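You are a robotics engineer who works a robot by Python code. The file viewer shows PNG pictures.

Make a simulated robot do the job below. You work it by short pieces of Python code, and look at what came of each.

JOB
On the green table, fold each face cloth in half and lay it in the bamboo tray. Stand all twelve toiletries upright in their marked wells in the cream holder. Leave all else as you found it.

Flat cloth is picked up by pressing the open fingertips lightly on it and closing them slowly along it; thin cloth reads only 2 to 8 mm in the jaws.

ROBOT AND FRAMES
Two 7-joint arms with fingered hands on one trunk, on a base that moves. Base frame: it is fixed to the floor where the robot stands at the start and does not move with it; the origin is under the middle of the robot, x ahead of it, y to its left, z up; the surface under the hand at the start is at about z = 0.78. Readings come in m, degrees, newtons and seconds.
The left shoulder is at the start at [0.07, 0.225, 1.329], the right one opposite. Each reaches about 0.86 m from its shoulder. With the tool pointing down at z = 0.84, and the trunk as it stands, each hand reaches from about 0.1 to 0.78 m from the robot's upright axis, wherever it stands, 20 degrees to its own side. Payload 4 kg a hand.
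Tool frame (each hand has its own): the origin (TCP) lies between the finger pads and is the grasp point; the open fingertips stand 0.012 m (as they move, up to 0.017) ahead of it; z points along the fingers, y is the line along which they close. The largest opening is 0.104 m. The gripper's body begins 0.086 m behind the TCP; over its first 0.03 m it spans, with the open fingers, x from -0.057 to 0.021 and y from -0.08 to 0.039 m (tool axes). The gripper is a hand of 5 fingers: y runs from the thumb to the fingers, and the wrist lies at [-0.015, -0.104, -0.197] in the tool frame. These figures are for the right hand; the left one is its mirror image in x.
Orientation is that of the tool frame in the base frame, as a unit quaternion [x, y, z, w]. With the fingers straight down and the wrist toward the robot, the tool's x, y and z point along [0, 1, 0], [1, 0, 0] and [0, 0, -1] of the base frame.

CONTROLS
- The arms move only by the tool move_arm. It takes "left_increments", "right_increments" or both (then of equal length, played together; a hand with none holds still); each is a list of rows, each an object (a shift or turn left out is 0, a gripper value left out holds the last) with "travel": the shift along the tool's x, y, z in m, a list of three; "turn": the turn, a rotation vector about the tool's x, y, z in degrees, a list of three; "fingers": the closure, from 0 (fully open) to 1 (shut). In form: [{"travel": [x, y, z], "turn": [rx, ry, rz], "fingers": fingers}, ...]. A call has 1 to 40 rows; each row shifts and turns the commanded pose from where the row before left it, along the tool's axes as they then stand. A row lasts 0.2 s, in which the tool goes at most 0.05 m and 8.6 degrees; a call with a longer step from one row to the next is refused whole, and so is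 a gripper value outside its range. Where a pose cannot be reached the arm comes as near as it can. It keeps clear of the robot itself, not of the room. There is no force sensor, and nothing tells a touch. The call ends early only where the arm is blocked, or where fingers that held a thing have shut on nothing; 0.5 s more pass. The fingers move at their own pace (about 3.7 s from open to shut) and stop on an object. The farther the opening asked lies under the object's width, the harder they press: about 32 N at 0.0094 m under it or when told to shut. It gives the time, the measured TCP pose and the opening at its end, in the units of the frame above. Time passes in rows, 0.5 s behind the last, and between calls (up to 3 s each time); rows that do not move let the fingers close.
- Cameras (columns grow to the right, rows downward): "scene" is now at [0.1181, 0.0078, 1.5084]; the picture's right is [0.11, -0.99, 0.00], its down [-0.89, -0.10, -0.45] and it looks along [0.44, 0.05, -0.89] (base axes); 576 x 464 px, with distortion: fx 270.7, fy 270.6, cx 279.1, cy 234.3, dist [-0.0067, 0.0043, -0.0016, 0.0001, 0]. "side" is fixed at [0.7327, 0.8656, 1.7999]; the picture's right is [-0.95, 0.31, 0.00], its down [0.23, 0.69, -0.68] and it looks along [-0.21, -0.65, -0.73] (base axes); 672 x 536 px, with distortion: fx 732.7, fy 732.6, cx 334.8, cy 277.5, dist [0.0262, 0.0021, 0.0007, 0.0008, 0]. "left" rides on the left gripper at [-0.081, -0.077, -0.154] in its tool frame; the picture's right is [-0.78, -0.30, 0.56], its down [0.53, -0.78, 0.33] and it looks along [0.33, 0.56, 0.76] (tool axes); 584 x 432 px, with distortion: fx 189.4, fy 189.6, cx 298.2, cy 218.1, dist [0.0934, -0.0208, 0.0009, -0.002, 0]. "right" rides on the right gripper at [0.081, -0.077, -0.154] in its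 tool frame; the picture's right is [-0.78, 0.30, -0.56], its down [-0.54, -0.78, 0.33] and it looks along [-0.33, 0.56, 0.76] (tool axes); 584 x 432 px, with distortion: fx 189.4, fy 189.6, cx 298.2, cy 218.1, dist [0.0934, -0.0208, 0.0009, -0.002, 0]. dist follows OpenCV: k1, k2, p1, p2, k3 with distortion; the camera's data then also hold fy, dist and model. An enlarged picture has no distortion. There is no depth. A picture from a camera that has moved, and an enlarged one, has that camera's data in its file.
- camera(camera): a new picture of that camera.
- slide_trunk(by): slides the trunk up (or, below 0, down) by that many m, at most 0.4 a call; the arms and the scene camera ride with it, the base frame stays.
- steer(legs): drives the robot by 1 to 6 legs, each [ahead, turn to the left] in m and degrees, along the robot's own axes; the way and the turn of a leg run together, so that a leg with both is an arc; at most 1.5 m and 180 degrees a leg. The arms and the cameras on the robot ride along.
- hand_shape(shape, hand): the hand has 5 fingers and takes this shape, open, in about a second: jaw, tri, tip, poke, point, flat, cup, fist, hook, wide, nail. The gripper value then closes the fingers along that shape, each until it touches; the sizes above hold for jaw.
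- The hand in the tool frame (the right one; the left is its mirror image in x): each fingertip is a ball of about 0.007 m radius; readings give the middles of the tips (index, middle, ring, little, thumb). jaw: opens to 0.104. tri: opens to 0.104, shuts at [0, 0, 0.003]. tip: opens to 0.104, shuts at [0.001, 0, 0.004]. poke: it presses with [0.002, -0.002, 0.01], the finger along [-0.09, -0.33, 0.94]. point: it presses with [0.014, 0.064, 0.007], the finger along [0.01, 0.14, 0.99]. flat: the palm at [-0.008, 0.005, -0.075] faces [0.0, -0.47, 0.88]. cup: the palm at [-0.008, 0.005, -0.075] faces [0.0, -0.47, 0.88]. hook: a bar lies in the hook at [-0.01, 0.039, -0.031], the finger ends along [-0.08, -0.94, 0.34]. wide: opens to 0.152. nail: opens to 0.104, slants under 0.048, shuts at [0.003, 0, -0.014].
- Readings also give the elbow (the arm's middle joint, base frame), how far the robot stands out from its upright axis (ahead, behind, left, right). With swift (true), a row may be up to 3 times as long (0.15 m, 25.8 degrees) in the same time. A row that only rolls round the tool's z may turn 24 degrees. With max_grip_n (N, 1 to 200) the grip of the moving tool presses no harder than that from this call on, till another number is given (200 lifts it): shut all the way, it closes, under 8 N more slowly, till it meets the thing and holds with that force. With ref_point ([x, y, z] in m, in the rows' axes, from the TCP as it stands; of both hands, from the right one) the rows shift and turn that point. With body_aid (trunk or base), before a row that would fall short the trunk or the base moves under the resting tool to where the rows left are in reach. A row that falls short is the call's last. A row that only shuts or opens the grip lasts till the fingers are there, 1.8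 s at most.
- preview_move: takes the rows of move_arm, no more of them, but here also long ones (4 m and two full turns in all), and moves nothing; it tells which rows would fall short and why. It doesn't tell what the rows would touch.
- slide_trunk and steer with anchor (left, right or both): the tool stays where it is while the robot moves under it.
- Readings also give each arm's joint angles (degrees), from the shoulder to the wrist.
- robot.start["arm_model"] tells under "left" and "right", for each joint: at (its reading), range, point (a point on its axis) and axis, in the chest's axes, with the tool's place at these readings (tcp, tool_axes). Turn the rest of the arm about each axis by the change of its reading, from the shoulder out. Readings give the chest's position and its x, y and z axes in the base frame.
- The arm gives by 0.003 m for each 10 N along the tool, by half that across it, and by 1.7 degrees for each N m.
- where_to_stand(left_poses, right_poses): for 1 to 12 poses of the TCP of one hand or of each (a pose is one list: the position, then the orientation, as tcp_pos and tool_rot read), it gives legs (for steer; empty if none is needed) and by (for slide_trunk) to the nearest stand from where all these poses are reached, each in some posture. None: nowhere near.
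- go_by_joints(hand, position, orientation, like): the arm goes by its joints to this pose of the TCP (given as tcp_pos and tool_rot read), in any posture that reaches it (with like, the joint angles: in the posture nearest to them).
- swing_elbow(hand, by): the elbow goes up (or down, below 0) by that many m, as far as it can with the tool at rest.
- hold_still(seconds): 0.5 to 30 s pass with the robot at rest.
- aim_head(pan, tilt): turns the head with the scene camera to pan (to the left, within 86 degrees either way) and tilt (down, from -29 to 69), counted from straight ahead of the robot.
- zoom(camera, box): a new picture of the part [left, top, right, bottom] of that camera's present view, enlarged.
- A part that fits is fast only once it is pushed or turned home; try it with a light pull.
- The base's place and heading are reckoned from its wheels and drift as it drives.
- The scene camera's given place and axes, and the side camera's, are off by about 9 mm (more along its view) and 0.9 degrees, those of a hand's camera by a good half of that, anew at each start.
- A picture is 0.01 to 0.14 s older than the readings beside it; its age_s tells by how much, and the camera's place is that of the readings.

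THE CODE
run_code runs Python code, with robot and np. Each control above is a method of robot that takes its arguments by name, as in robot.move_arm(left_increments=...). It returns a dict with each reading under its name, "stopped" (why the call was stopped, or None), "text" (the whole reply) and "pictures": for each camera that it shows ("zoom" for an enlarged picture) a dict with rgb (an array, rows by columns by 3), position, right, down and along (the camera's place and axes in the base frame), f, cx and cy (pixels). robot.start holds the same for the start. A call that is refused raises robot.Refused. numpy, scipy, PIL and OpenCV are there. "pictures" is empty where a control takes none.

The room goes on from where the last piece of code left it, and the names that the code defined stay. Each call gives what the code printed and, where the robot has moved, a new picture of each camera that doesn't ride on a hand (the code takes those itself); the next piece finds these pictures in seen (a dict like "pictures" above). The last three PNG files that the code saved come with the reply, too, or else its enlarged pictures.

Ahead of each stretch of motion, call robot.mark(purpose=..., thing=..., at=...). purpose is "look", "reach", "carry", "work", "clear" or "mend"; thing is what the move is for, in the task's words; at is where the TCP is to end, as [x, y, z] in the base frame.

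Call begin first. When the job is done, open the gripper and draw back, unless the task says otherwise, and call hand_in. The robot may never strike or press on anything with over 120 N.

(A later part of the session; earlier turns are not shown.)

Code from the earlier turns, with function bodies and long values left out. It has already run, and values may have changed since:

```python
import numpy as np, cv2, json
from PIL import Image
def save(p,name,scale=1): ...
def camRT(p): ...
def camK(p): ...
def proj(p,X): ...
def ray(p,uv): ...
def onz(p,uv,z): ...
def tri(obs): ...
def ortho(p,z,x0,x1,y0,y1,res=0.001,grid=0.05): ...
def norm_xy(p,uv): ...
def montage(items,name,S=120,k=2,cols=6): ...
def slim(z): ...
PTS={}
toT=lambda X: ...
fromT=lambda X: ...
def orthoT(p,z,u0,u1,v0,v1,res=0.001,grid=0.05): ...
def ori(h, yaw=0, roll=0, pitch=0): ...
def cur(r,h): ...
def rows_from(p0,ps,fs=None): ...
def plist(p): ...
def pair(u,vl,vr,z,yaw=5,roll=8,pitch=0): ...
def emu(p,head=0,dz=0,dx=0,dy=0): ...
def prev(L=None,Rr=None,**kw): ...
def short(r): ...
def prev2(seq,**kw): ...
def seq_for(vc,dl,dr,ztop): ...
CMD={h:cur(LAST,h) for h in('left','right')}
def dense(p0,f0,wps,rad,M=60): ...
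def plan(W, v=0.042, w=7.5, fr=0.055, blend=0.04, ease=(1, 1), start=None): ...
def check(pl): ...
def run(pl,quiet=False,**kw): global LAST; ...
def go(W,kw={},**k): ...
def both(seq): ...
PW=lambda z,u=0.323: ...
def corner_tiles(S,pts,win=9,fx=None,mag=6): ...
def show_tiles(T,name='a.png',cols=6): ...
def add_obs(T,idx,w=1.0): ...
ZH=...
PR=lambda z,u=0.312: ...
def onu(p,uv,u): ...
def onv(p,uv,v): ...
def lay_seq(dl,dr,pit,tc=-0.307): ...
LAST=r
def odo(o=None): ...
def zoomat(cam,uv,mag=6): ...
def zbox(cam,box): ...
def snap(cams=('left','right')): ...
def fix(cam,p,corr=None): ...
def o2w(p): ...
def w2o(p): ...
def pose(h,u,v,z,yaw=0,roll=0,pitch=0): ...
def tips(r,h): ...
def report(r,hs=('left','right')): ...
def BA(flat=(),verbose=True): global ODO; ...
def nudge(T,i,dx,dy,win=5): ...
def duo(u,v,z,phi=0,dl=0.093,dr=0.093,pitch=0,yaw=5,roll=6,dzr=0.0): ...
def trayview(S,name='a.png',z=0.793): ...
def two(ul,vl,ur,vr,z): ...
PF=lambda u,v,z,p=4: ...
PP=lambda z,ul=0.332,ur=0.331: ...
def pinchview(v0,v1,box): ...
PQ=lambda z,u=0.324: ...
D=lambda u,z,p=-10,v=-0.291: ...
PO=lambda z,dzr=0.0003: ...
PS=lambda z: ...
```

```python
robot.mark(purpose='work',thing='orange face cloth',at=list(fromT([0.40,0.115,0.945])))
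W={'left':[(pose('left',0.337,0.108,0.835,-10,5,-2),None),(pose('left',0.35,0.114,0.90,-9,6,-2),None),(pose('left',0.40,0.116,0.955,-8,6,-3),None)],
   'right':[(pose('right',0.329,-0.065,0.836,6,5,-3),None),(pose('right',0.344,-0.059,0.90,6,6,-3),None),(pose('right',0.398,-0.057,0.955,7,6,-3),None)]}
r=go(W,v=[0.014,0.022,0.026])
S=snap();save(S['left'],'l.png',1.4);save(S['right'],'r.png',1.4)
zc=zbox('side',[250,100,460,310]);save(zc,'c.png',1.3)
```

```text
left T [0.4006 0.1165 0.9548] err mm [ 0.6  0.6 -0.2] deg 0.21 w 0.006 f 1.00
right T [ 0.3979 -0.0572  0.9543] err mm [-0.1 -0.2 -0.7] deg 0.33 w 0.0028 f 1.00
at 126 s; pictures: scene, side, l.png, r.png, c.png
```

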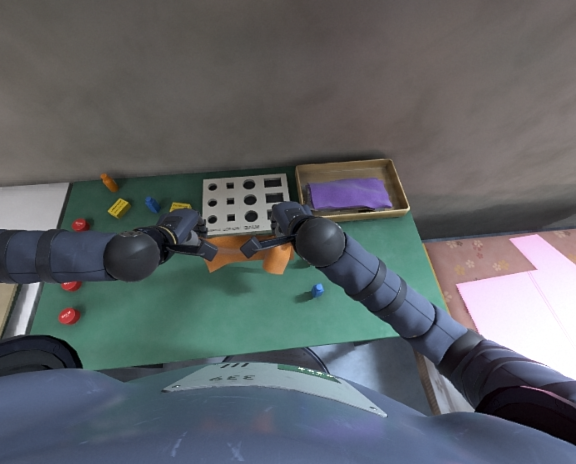

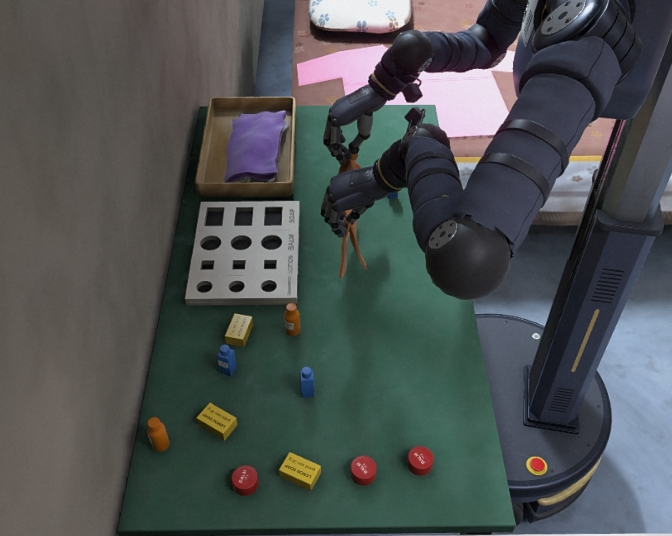

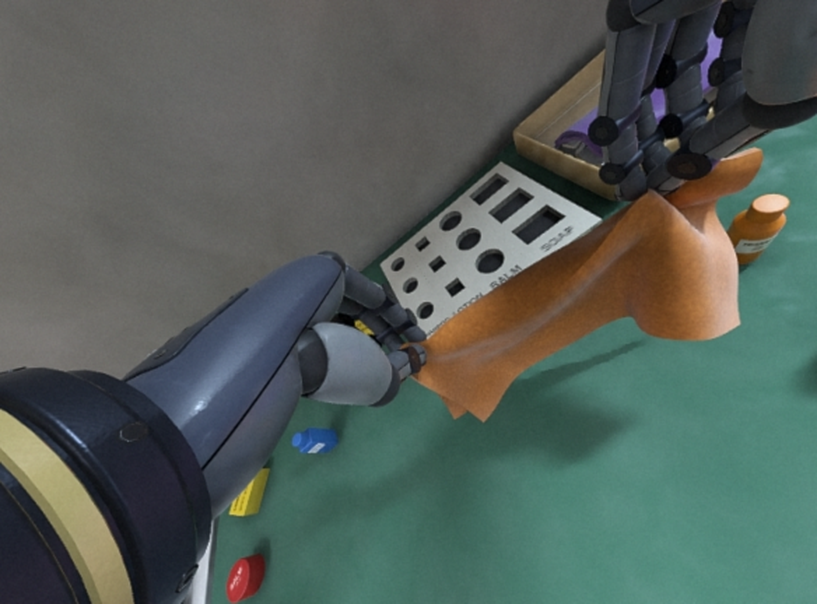

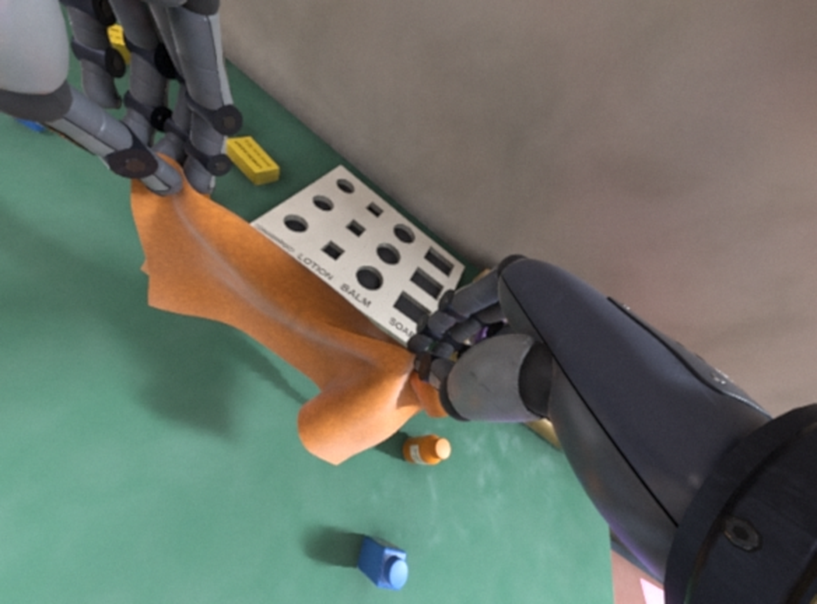

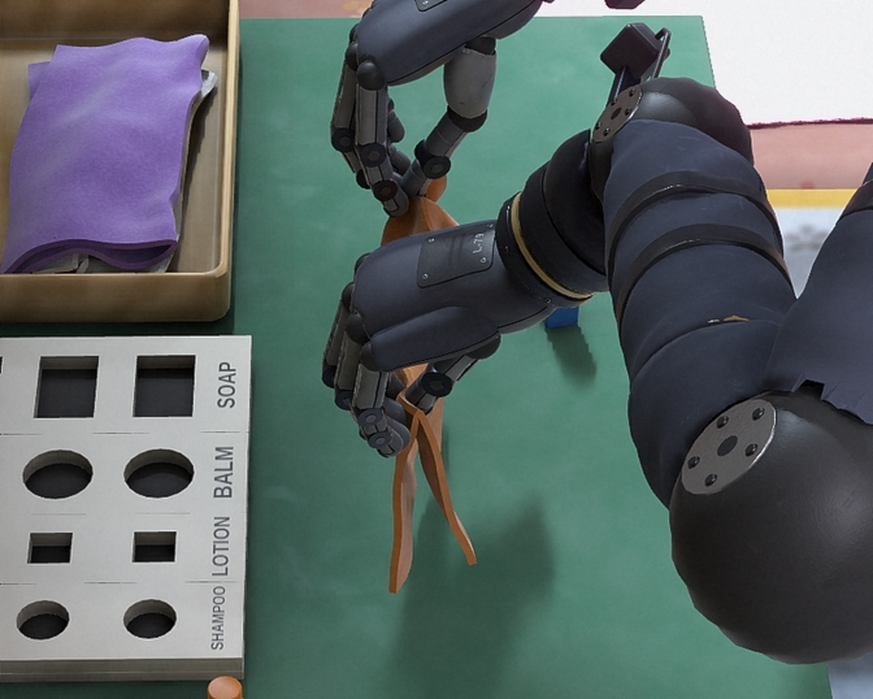

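```python
za=zbox('left',[380,80,584,260]);save(za,'a.png',1.6)
zb=zbox('right',[190,210,350,350]);save(zb,'b.png',1.6)
zs=zbox('scene',[195,205,315,300]);save(zs,'c.png',1.6)
Lz=fix('left',S['left']);Rz=fix('right',S['right'])
for pl_,pr_ in [((484,421),(149,305)),((455,418),(140,268)),((740,323),(336,464)),((762,152),(440,416))]:
    X,e=tri([(Lz,np.array(pl_)/1.4),(Rz,np.array(pr_)/1.4)]);print(np.round(toT(X),3),np.round(e,4))
```

```text
[0.368 0.123 0.843] [0. 0.]
[0.384 0.144 0.85 ] [0.0016 0.0016]
[ 0.335 -0.058  0.867] [0.0005 0.0005]
[ 0.372 -0.076  0.965] [0.0022 0.0022]
at 129 s; pictures: a.png, b.png, c.png
```

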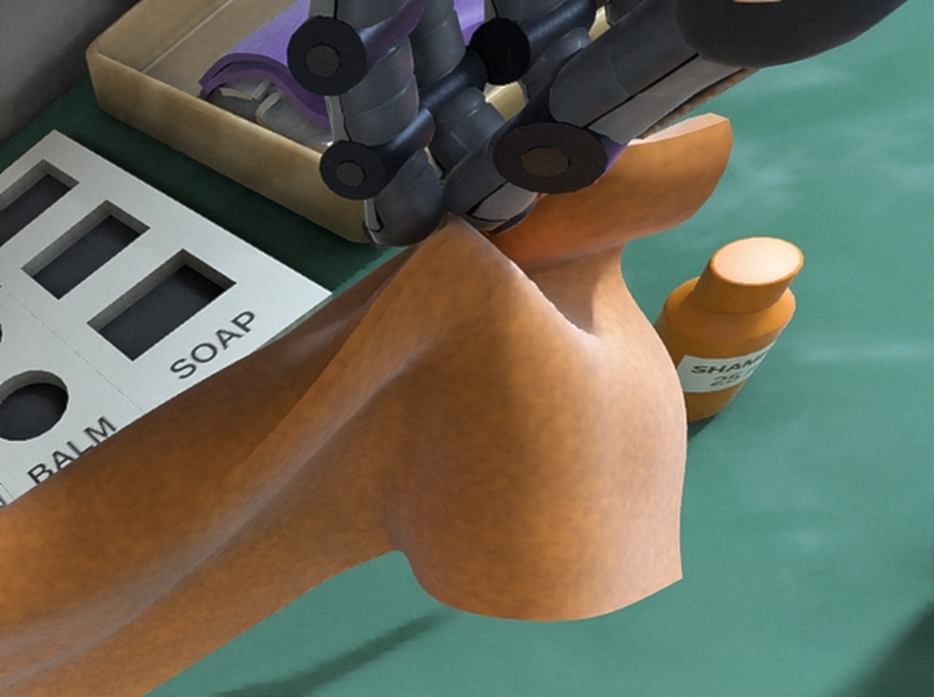

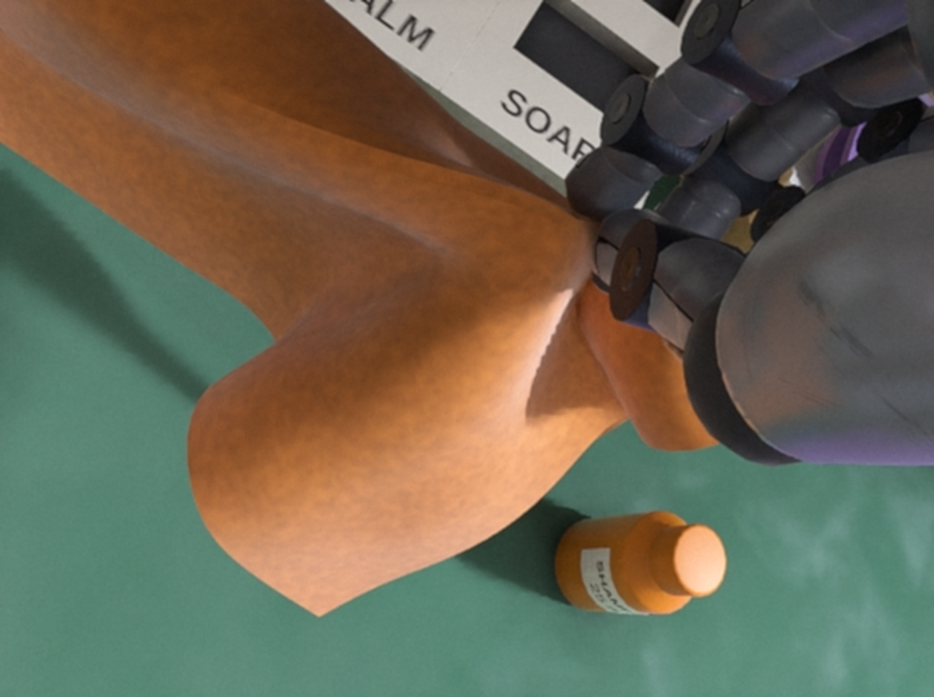

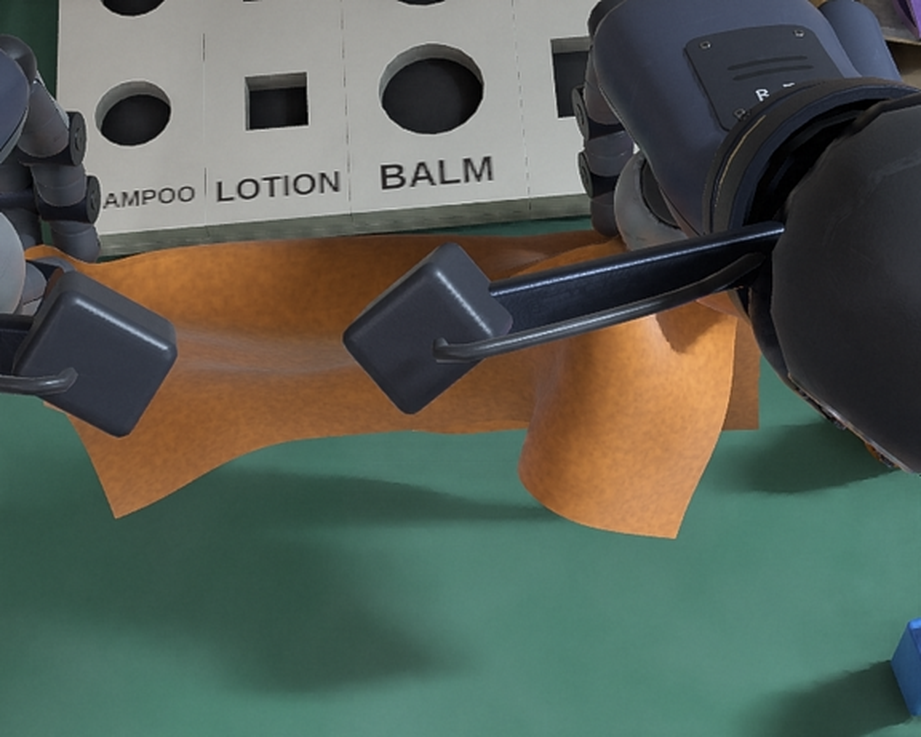

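```python
robot.mark(purpose='mend',thing='orange face cloth',at=list(fromT([0.45,-0.06,0.965])))
W={'left':[(pose('left',0.45,0.116,0.965,-8,6,-3),None)],'right':[(pose('right',0.45,-0.06,0.965,42,-10,-3),None)]}
r=go(W,v=0.02,w=7)
S=snap();za=zbox('left',[340,60,584,260]);save(za,'a.png',1.5);save(S['right'],'r.png',1.4)
zs=zbox('scene',[195,180,335,290]);save(zs,'c.png',1.6)
```

```text
left T [0.4509 0.1153 0.9637] err mm [ 0.9 -0.7 -1.3] deg 0.15 w 0.006 f 1.00
right T [ 0.4498 -0.0604  0.9642] err mm [-0.2 -0.4 -0.8] deg 0.23 w 0.0028 f 1.00
at 131 s; pictures: scene, side, a.png, r.png, c.png
```

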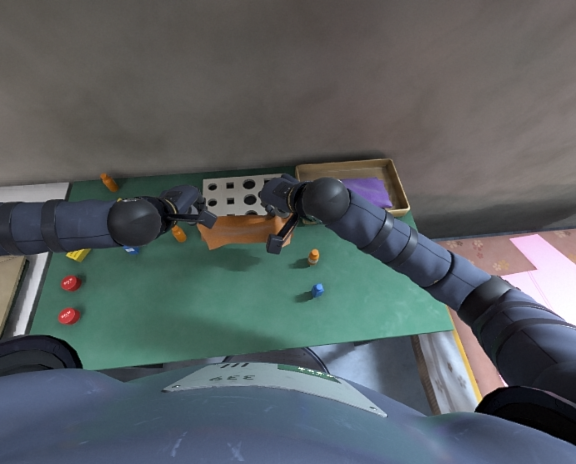

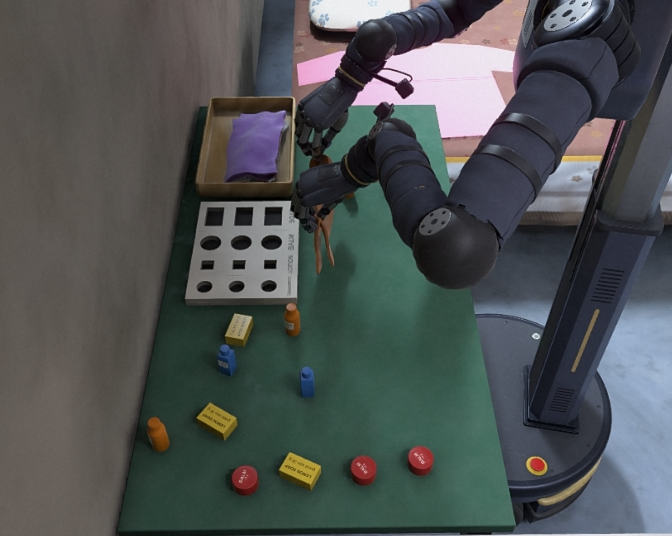

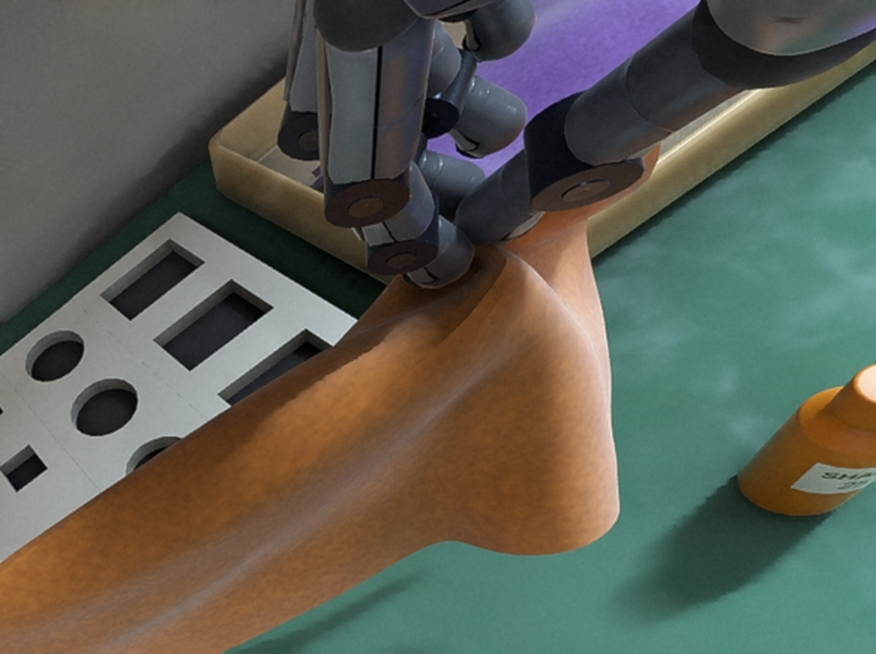

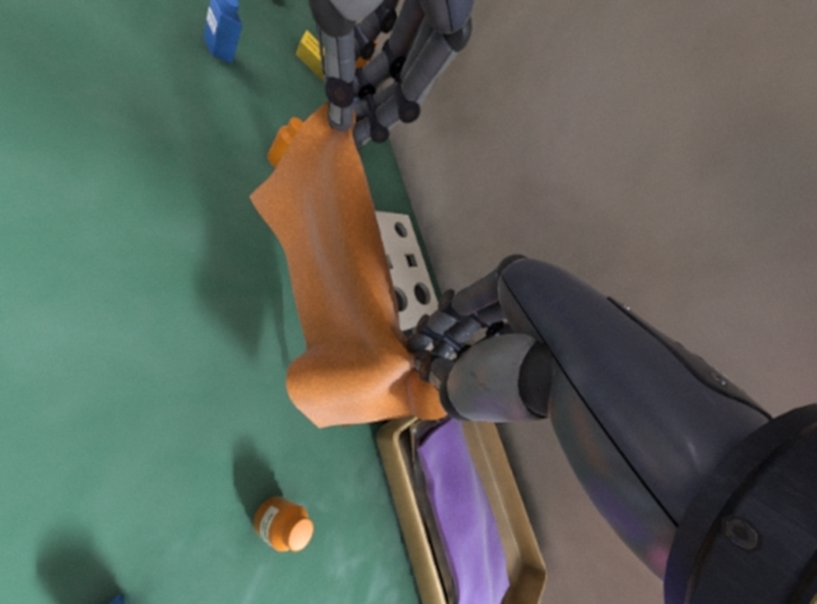

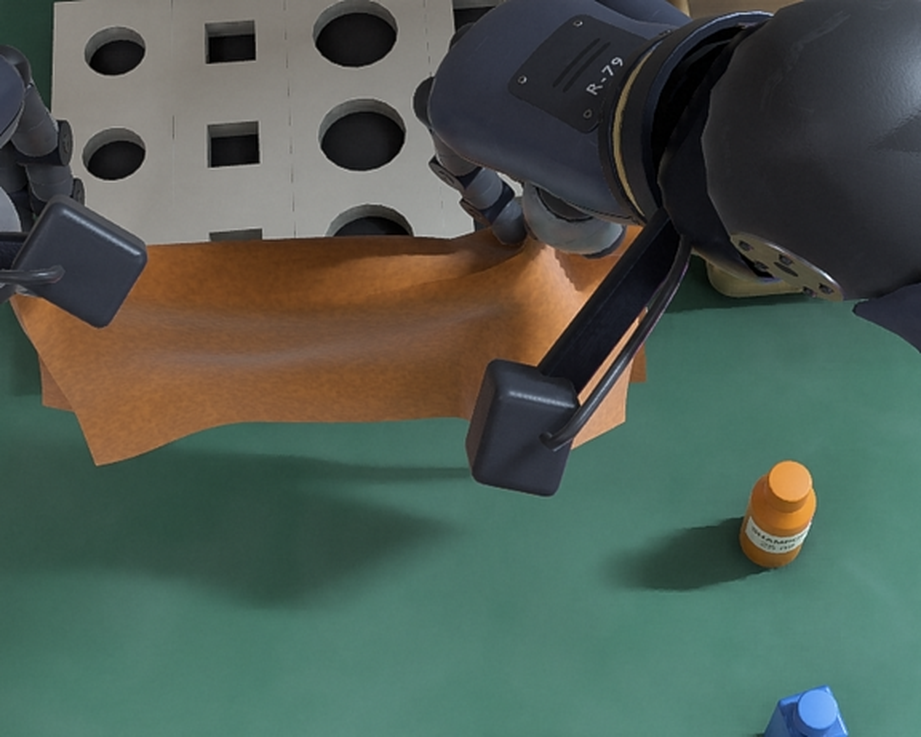

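```python
Lz=fix('left',S['left']);Rz=fix('right',S['right']);Sz=fix('scene',zs)
for ps_,pr_ in [((625,420),(320,428)),((97,464),(250,195))]:
    X,e=tri([(Sz,np.array(ps_)/1.6),(Rz,np.array(pr_)/1.4)]);print(np.round(toT(X),3),np.round(e,4))
for u in(0.44,0.45,0.46): print(np.round(onu(Sz,np.array([(647,380),(43,405)])/1.6,u),3).tolist())
zc=zbox('side',[270,120,400,290]);save(zc,'c.png',1.3);save(S['left'],'l.png',1.6)
zb=zbox('right',[170,210,340,340]);save(zb,'b.png',1.5)
```

```text
[ 0.416 -0.088  0.868] [0.0009 0.0009]
[0.425 0.122 0.85 ] [0.0008 0.0008]
[[0.44, -0.101, 0.854], [0.44, 0.137, 0.878]]
[[0.45, -0.103, 0.833], [0.45, 0.142, 0.858]]
[[0.46, -0.106, 0.813], [0.46, 0.147, 0.838]]
at 132 s; pictures: c.png, l.png, b.png
```

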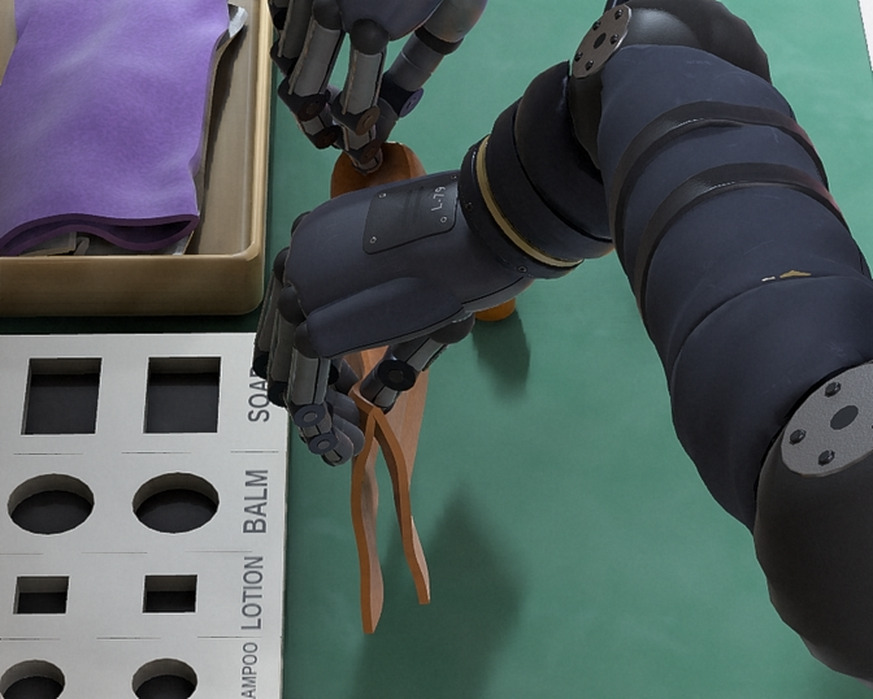

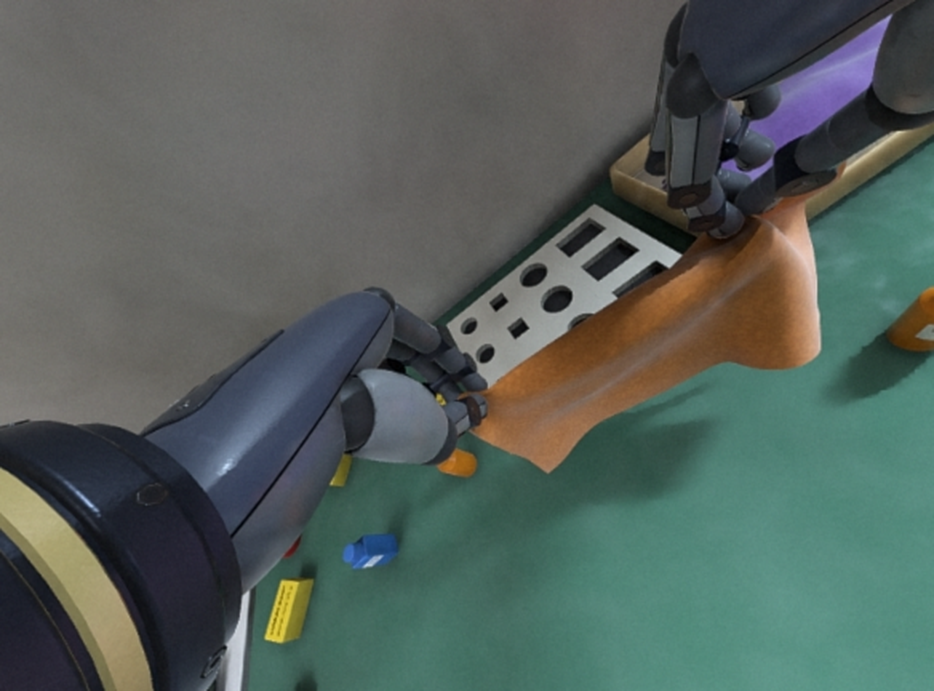

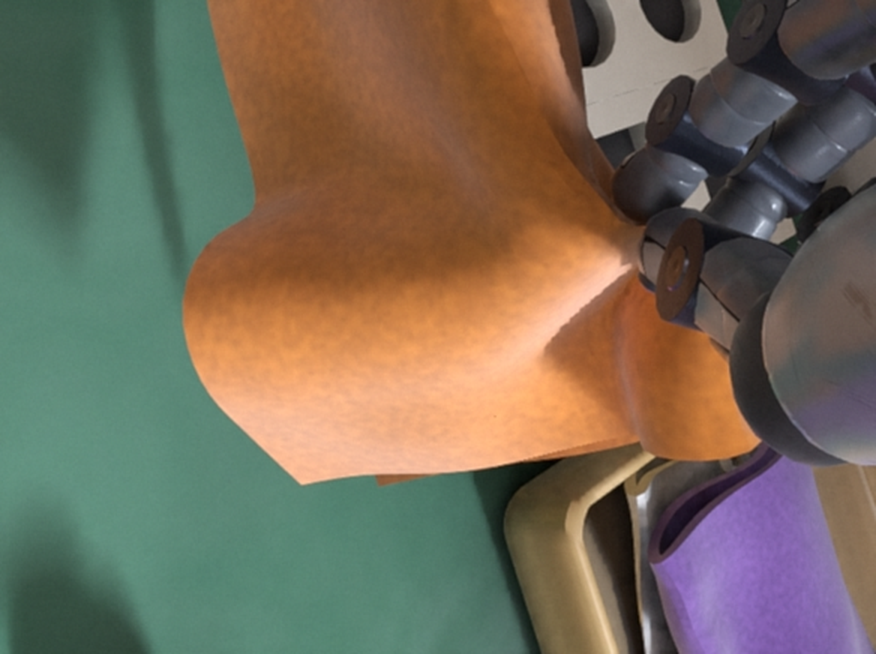

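```python
X,e=tri([(Sz,np.array((647,380))/1.6),(fix('right',zb),np.array((378,485))/1.5)]);print(np.round(toT(X),3),np.round(e,4))
E=lambda u,z,v=-0.295,p=-3,yr=50:(pose('left',u,v+0.096,z,-8,6,p),pose('right',u,v-0.08,z,yr,-11,p))
def prevdz(seq,dz):
    a={}
    for i,h in enumerate(('left','right')): a[h+'_increments']=rows_from(CMD[h],[(p[i][0]-[0,0,dz],p[i][1]) for p in seq])
    return short(robot.preview_move(**a))
print(check(plan(both([(E(0.51,0.985,-0.03,yr=46),None),(E(0.545,0.975),None)]))))
for dz in(-0.1,-0.13,-0.16):
    print(dz,prevdz([E(0.56,0.95+dz,-0.2),E(0.545,0.975),E(0.565,0.93),E(0.62,0.89),E(0.675,0.826,p=0),E(0.675,0.88,p=0)],dz))
```

```text
[ 0.442 -0.102  0.849] [0.0003 0.0003]
every row is in reach
-0.1 every row is in reach
-0.13 every row is in reach
-0.16 every row is in reach
at 132 s; pictures: scene, side
```

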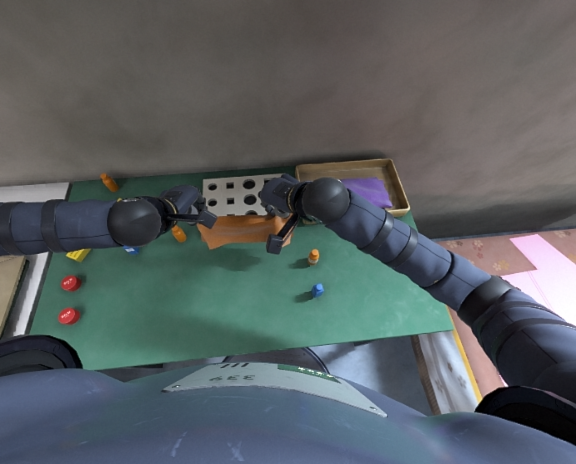

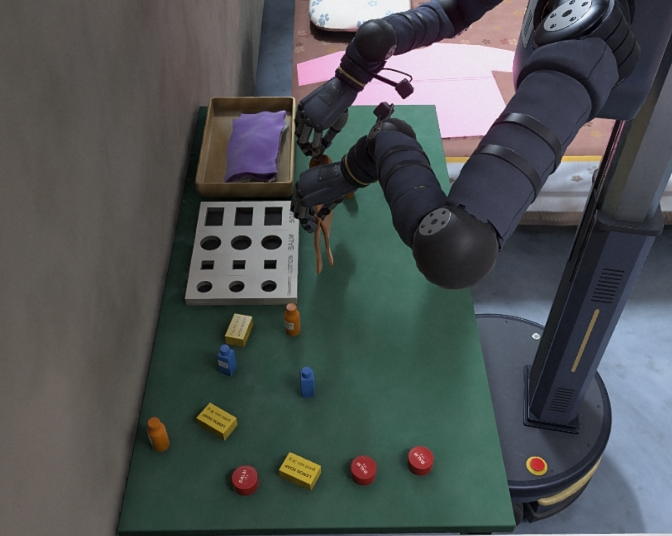

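```python
robot.mark(purpose='carry',thing='orange face cloth',at=list(E(0.675,0.826)[0][0]))
r=go(both([(E(0.52,0.98,-0.02,yr=46),None),(E(0.54,0.972,-0.27),None),(E(0.556,0.95),None)]),v=[0.03,0.034,0.02],blend=[0.04,0.015])
r=robot.slide_trunk(by=-0.1,anchor='both');LAST=r;report(r);print(r['chest position'],r['left_elbow'],r['right_elbow'])
S=snap();save(S['left'],'l.png',1.4);save(S['right'],'r.png',1.4)
zc=zbox('side',[170,30,350,210]);save(zc,'c.png',1.3)
```

```text
left T [ 0.5567 -0.1997  0.9489] err mm [ 0.7 -0.7 -1.1] deg 0.17 w 0.006 f 1.00
right T [ 0.5561 -0.3748  0.9491] err mm [ 0.1  0.3 -0.9] deg 0.12 w 0.0028 f 1.00
left T [ 0.557  -0.1998  0.9491] err mm [ 1.  -0.8 -0.9] deg 0.21 w 0.006 f 1.00
right T [ 0.5558 -0.3755  0.949 ] err mm [-0.2 -0.5 -1. ] deg 0.16 w 0.0028 f 1.00
[0.0002, -0.0003, 1.2294] [0.448, 0.03, 1.118] [0.009, -0.53, 1.098]
at 138 s; pictures: scene, side, l.png, r.png, c.png
```

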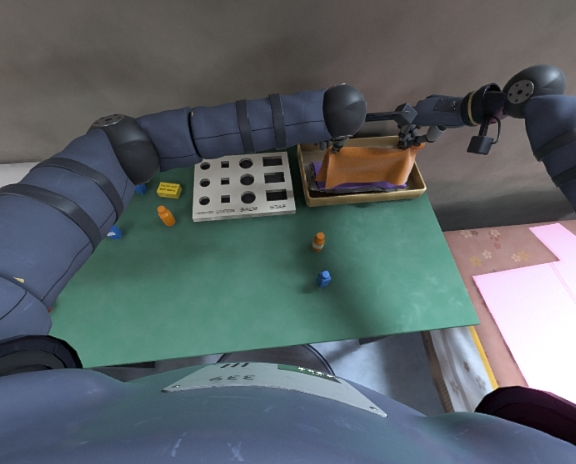

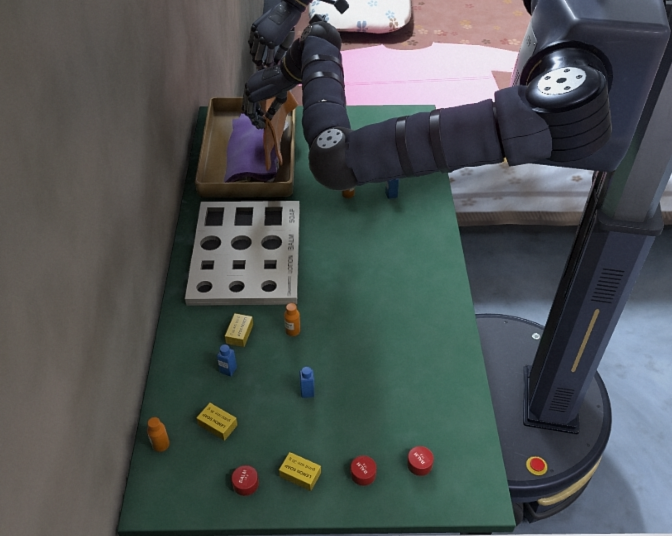

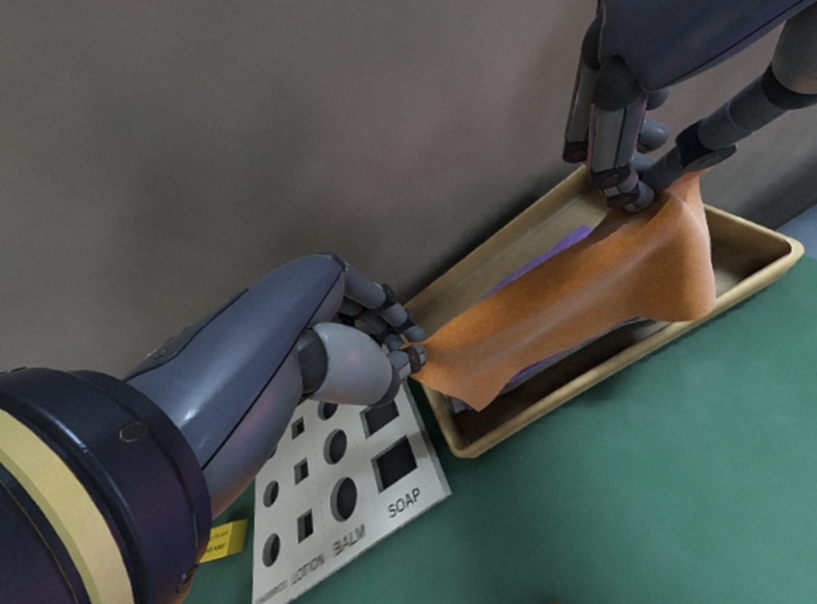

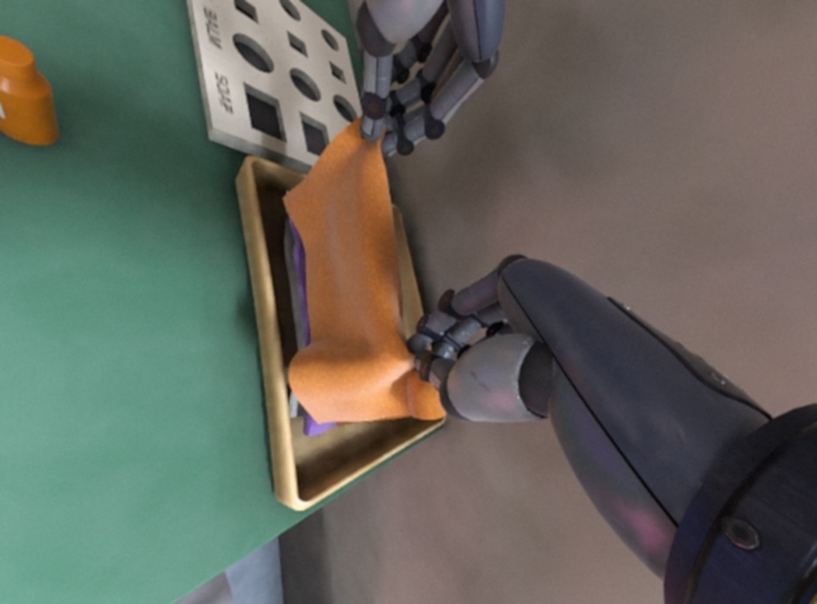

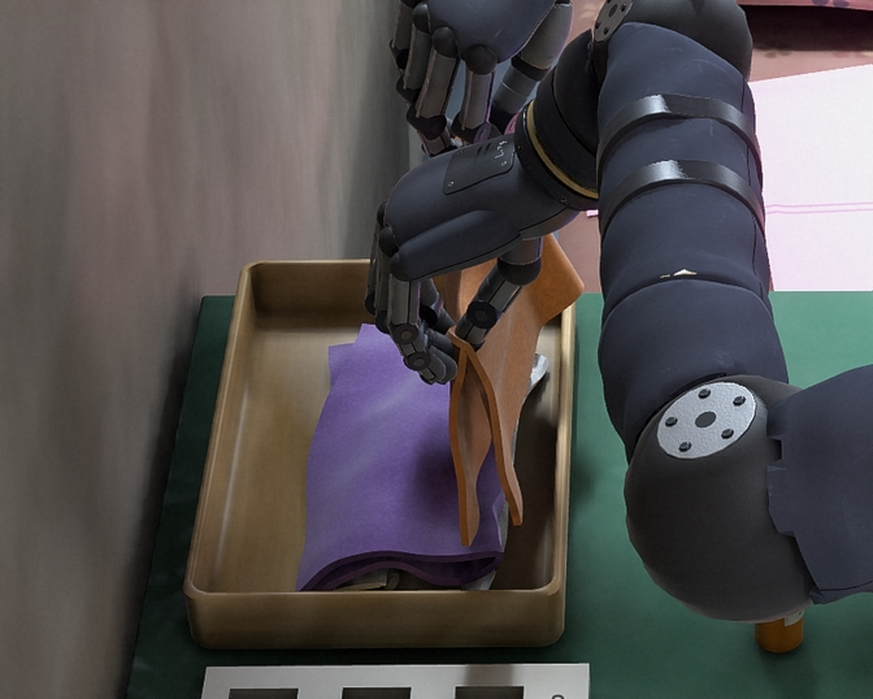

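```python
r=go(both([(E(0.561,0.93),None),(E(0.595,0.914),None),(E(0.642,0.876,p=-1),None),(E(0.672,0.836,p=0),None)]),v=0.014,blend=0.012)
S=snap();save(S['left'],'l.png',1.4);save(S['right'],'r.png',1.4)
zc=zbox('side',[170,50,330,210]);save(zc,'c.png',1.3)
```

```text
left T [ 0.6724 -0.1994  0.8347] err mm [ 0.4 -0.4 -1.3] deg 0.32 w 0.006 f 1.00
right T [ 0.672  -0.3747  0.8346] err mm [-0.   0.3 -1.4] deg 0.05 w 0.0028 f 1.00
at 141 s; pictures: scene, side, l.png, r.png, c.png
```

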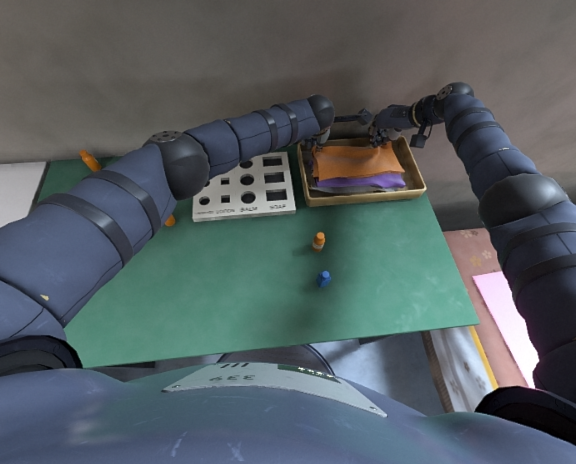

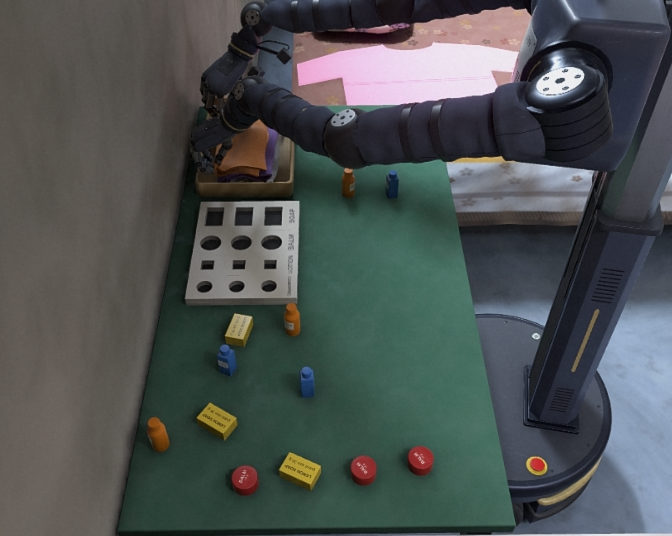

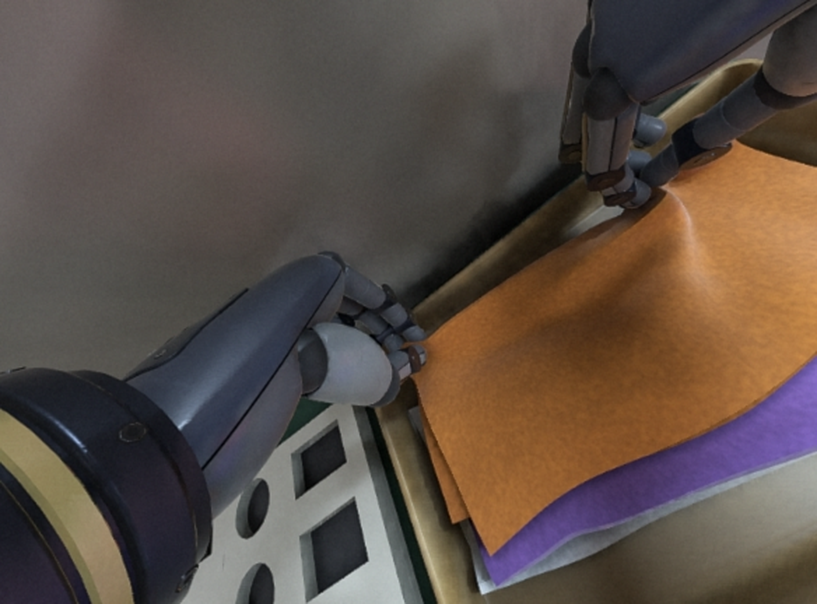

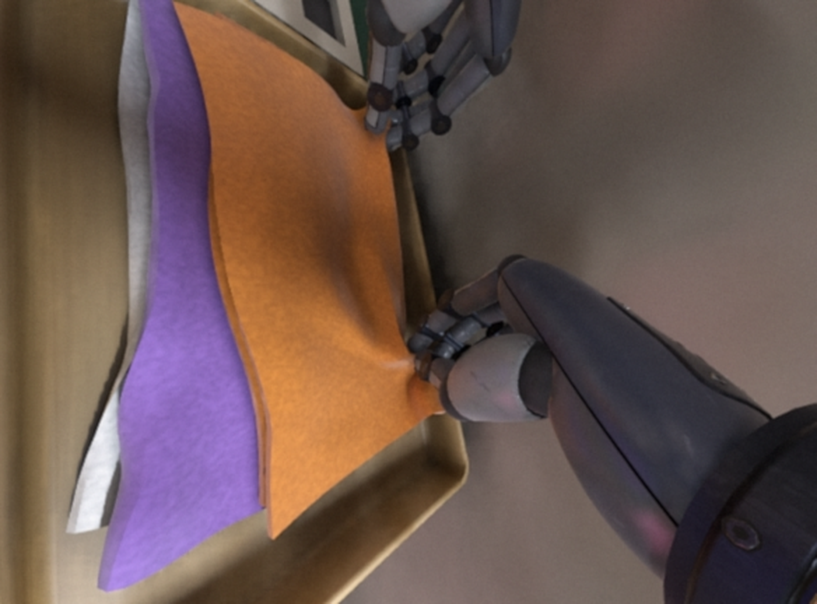

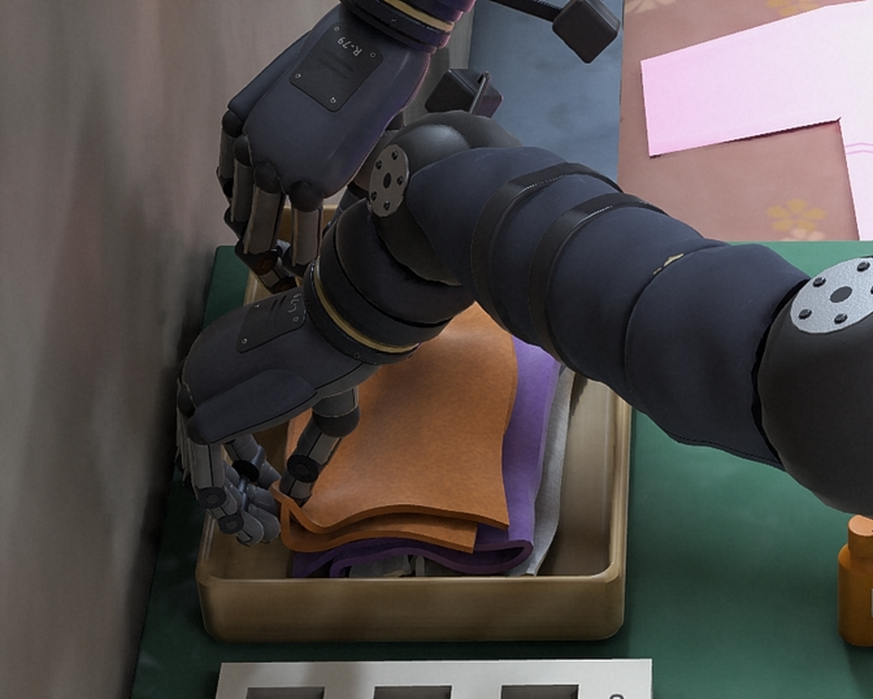

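```python
r=go(both([(E(0.679,0.828,p=3),None)]),v=0.007,ease=(0,0))
robot.mark(purpose='clear',thing='orange face cloth',at=list(E(0.60,0.90)[0][0]))
r=go(both([(E(0.679,0.833,p=3),0.8),(E(0.679,0.862,p=2),0.72),(E(0.60,0.905,p=0,yr=30),0.6)]),v=[0.01,0.013,0.03],blend=[0,0.012],ease=(0,1))
S=snap();save(S['left'],'l.png',1.4);trayview(S,z=0.82)
zc=zbox('side',[170,50,330,210]);save(zc,'c.png',1.3)
```

```text
left T [ 0.6793 -0.1994  0.8266] err mm [ 0.3 -0.4 -1.4] deg 0.32 w 0.006 f 1.00
right T [ 0.6779 -0.374   0.8269] err mm [-1.1  1.  -1.1] deg 0.25 w 0.0028 f 1.00
left T [ 0.601  -0.199   0.9034] err mm [ 1.  -0.  -1.6] deg 0.28 w 0.0408 f 0.60
right T [ 0.6    -0.3754  0.9036] err mm [ 0.  -0.4 -1.4] deg 0.14 w 0.0408 f 0.60
at 145 s; pictures: scene, side, l.png, a.png, c.png
```

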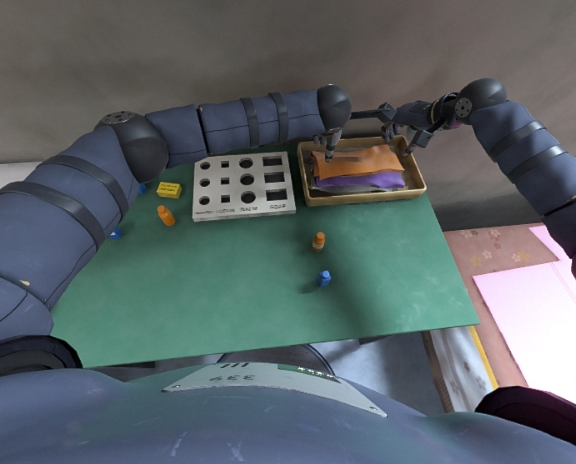

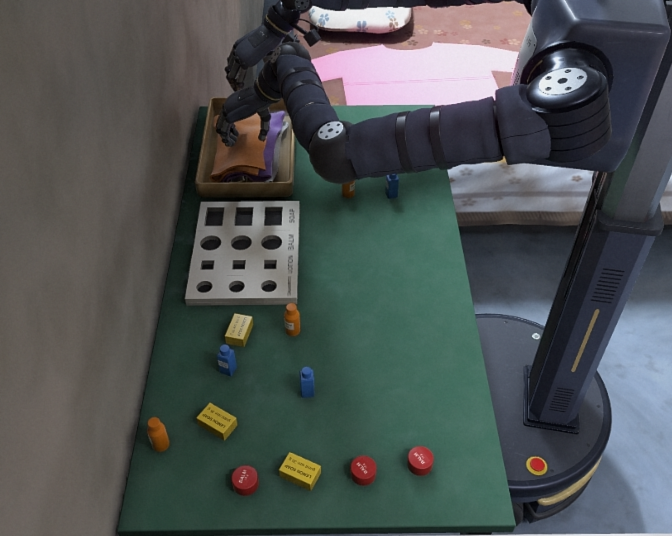

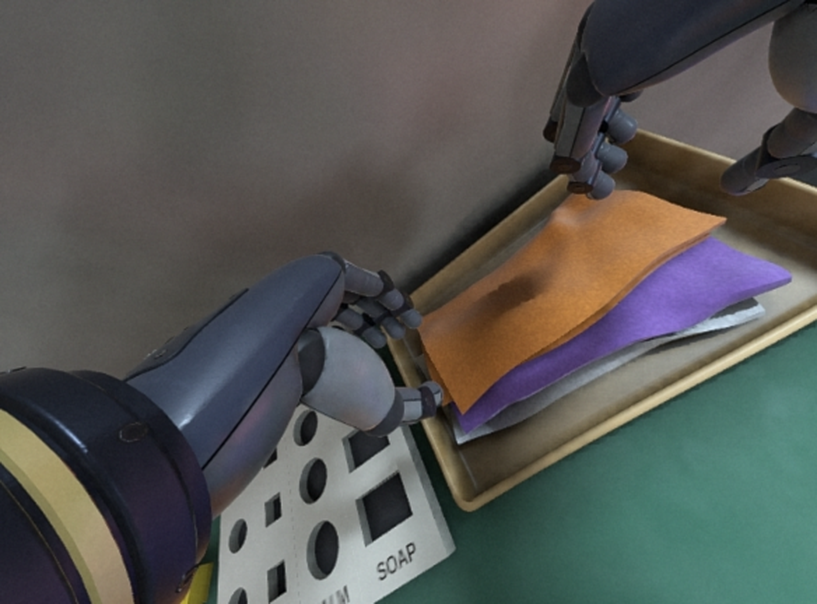

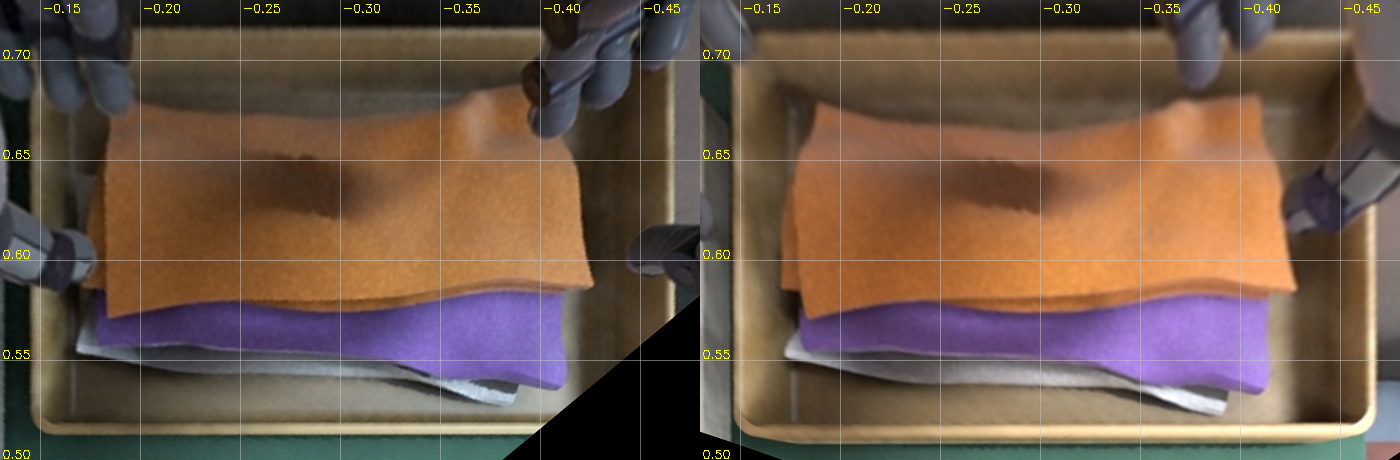

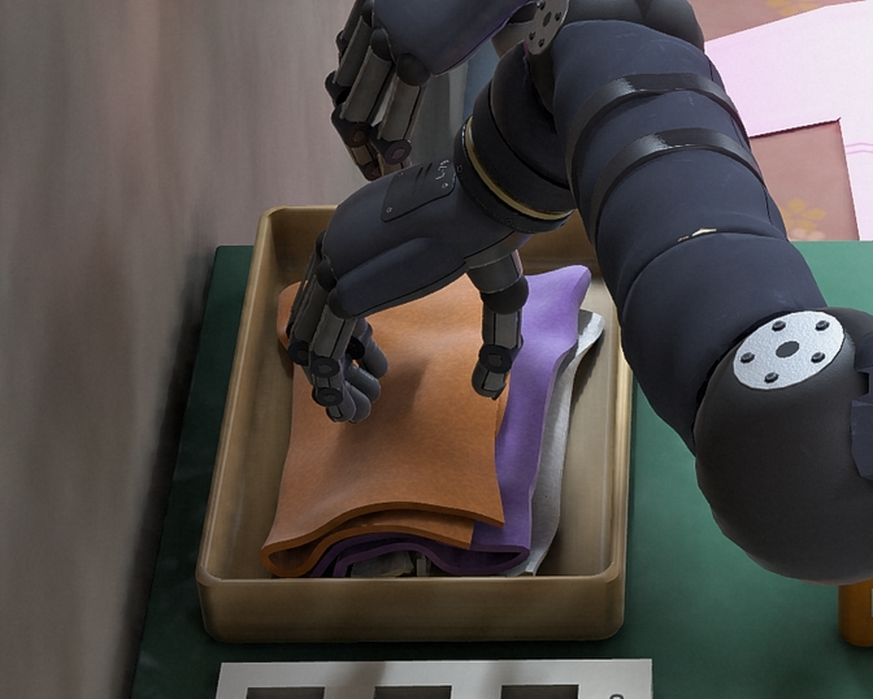

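```python
HZ=np.mean([PTS[n][2] for n in('h_nl','h_nr','h_fl','h_fr')]);print(HZ)
ZH['scene2']=zbox('scene',[185,140,305,230])
o1=orthoT(fix('side',ZH['side']),HZ,0.485,0.71,-0.12,0.165,res=0.00025,grid=0)
o2=orthoT(fix('scene',ZH['scene']),HZ,0.485,0.71,-0.12,0.165,res=0.00025,grid=0)
o3=orthoT(fix('scene',ZH['scene2']),HZ,0.485,0.71,-0.12,0.165,res=0.00025,grid=0)
Image.fromarray(o1).save('a.png');Image.fromarray(o2).save('b.png')
from scipy import ndimage as ndi
def wells_from(o):
    g=cv2.GaussianBlur(o.astype(np.float32).mean(2),(0,0),1.0)
    bg=cv2.GaussianBlur(ndi.maximum_filter(ndi.median_filter(g,9),size=(60,200)),(0,0),20)
    out=[]
    dark=g<0.55*bg;lab,n=ndi.label(dark)
    gy,gx=np.gradient(g);mag=np.hypot(gx,gy)
    for i in range(1,n+1):
        m=lab==i
        if not 3000<m.sum()<45000: continue
        ys,xs=np.nonzero(m)
        if ys.min()<20 or xs.min()<20 or ys.max()>o.shape[0]-20 or xs.max()>o.shape[1]-20: continue
        out.append((0.71-ys.max()*0.00025,0.71-ys.min()*0.00025,0.165-xs.max()*0.00025,0.165-xs.min()*0.00025))
    return sorted(out,key=lambda a:(round(-a[2]/0.055),a[0]))
for o in(o1,o2,o3):
    print(np.round(wells_from(o),4).tolist())
```

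```text
0.7989068618607816
[[0.5337, 0.5628, 0.1135, 0.1428], [0.5935, 0.6225, 0.1138, 0.143], [0.6532, 0.6818, 0.1142, 0.1433], [0.5365, 0.5605, 0.06, 0.084], [0.5962, 0.6202, 0.0603, 0.0842], [0.6562, 0.6802, 0.0605, 0.0845], [0.528, 0.569, -0.0095, 0.032], [0.5878, 0.6287, -0.0093, 0.032], [0.6477, 0.688, -0.009, 0.0325], [0.5307, 0.5668, -0.094, -0.038], [0.5908, 0.6267, -0.0937, -0.0378], [0.6505, 0.6868, -0.0935, -0.0373]]
[[0.5335, 0.562, 0.1135, 0.1423], [0.5932, 0.622, 0.114, 0.1428], [0.6532, 0.6812, 0.114, 0.143], [0.5362, 0.5602, 0.06, 0.084], [0.5962, 0.6202, 0.0603, 0.0842], [0.6562, 0.68, 0.0605, 0.0845], [0.5277, 0.5685, -0.0093, 0.0315], [0.5878, 0.6262, -0.009, 0.0315], [0.6475, 0.6848, -0.009, 0.032], [0.5307, 0.5668, -0.0935, -0.0375], [0.5905, 0.6267, -0.0935, -0.0373], [0.6505, 0.6868, -0.0932, -0.037]]
[[0.5337, 0.561, 0.113, 0.1418], [0.5938, 0.6207, 0.1132, 0.142], [0.6537, 0.6795, 0.1135, 0.142], [0.5367, 0.5605, 0.0598, 0.0838], [0.5968, 0.6205, 0.06, 0.084], [0.6565, 0.6802, 0.06, 0.0842], [0.5282, 0.5652, -0.0095, 0.0312], [0.588, 0.6245, -0.0093, 0.0315], [0.648, 0.6835, -0.0093, 0.0308], [0.531, 0.5675, -0.094, -0.0378], [0.591, 0.6275, -0.0937, -0.0375], [0.6507, 0.687, -0.0935, -0.0375]]
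at 145 s; pictures: a.png, b.png
```

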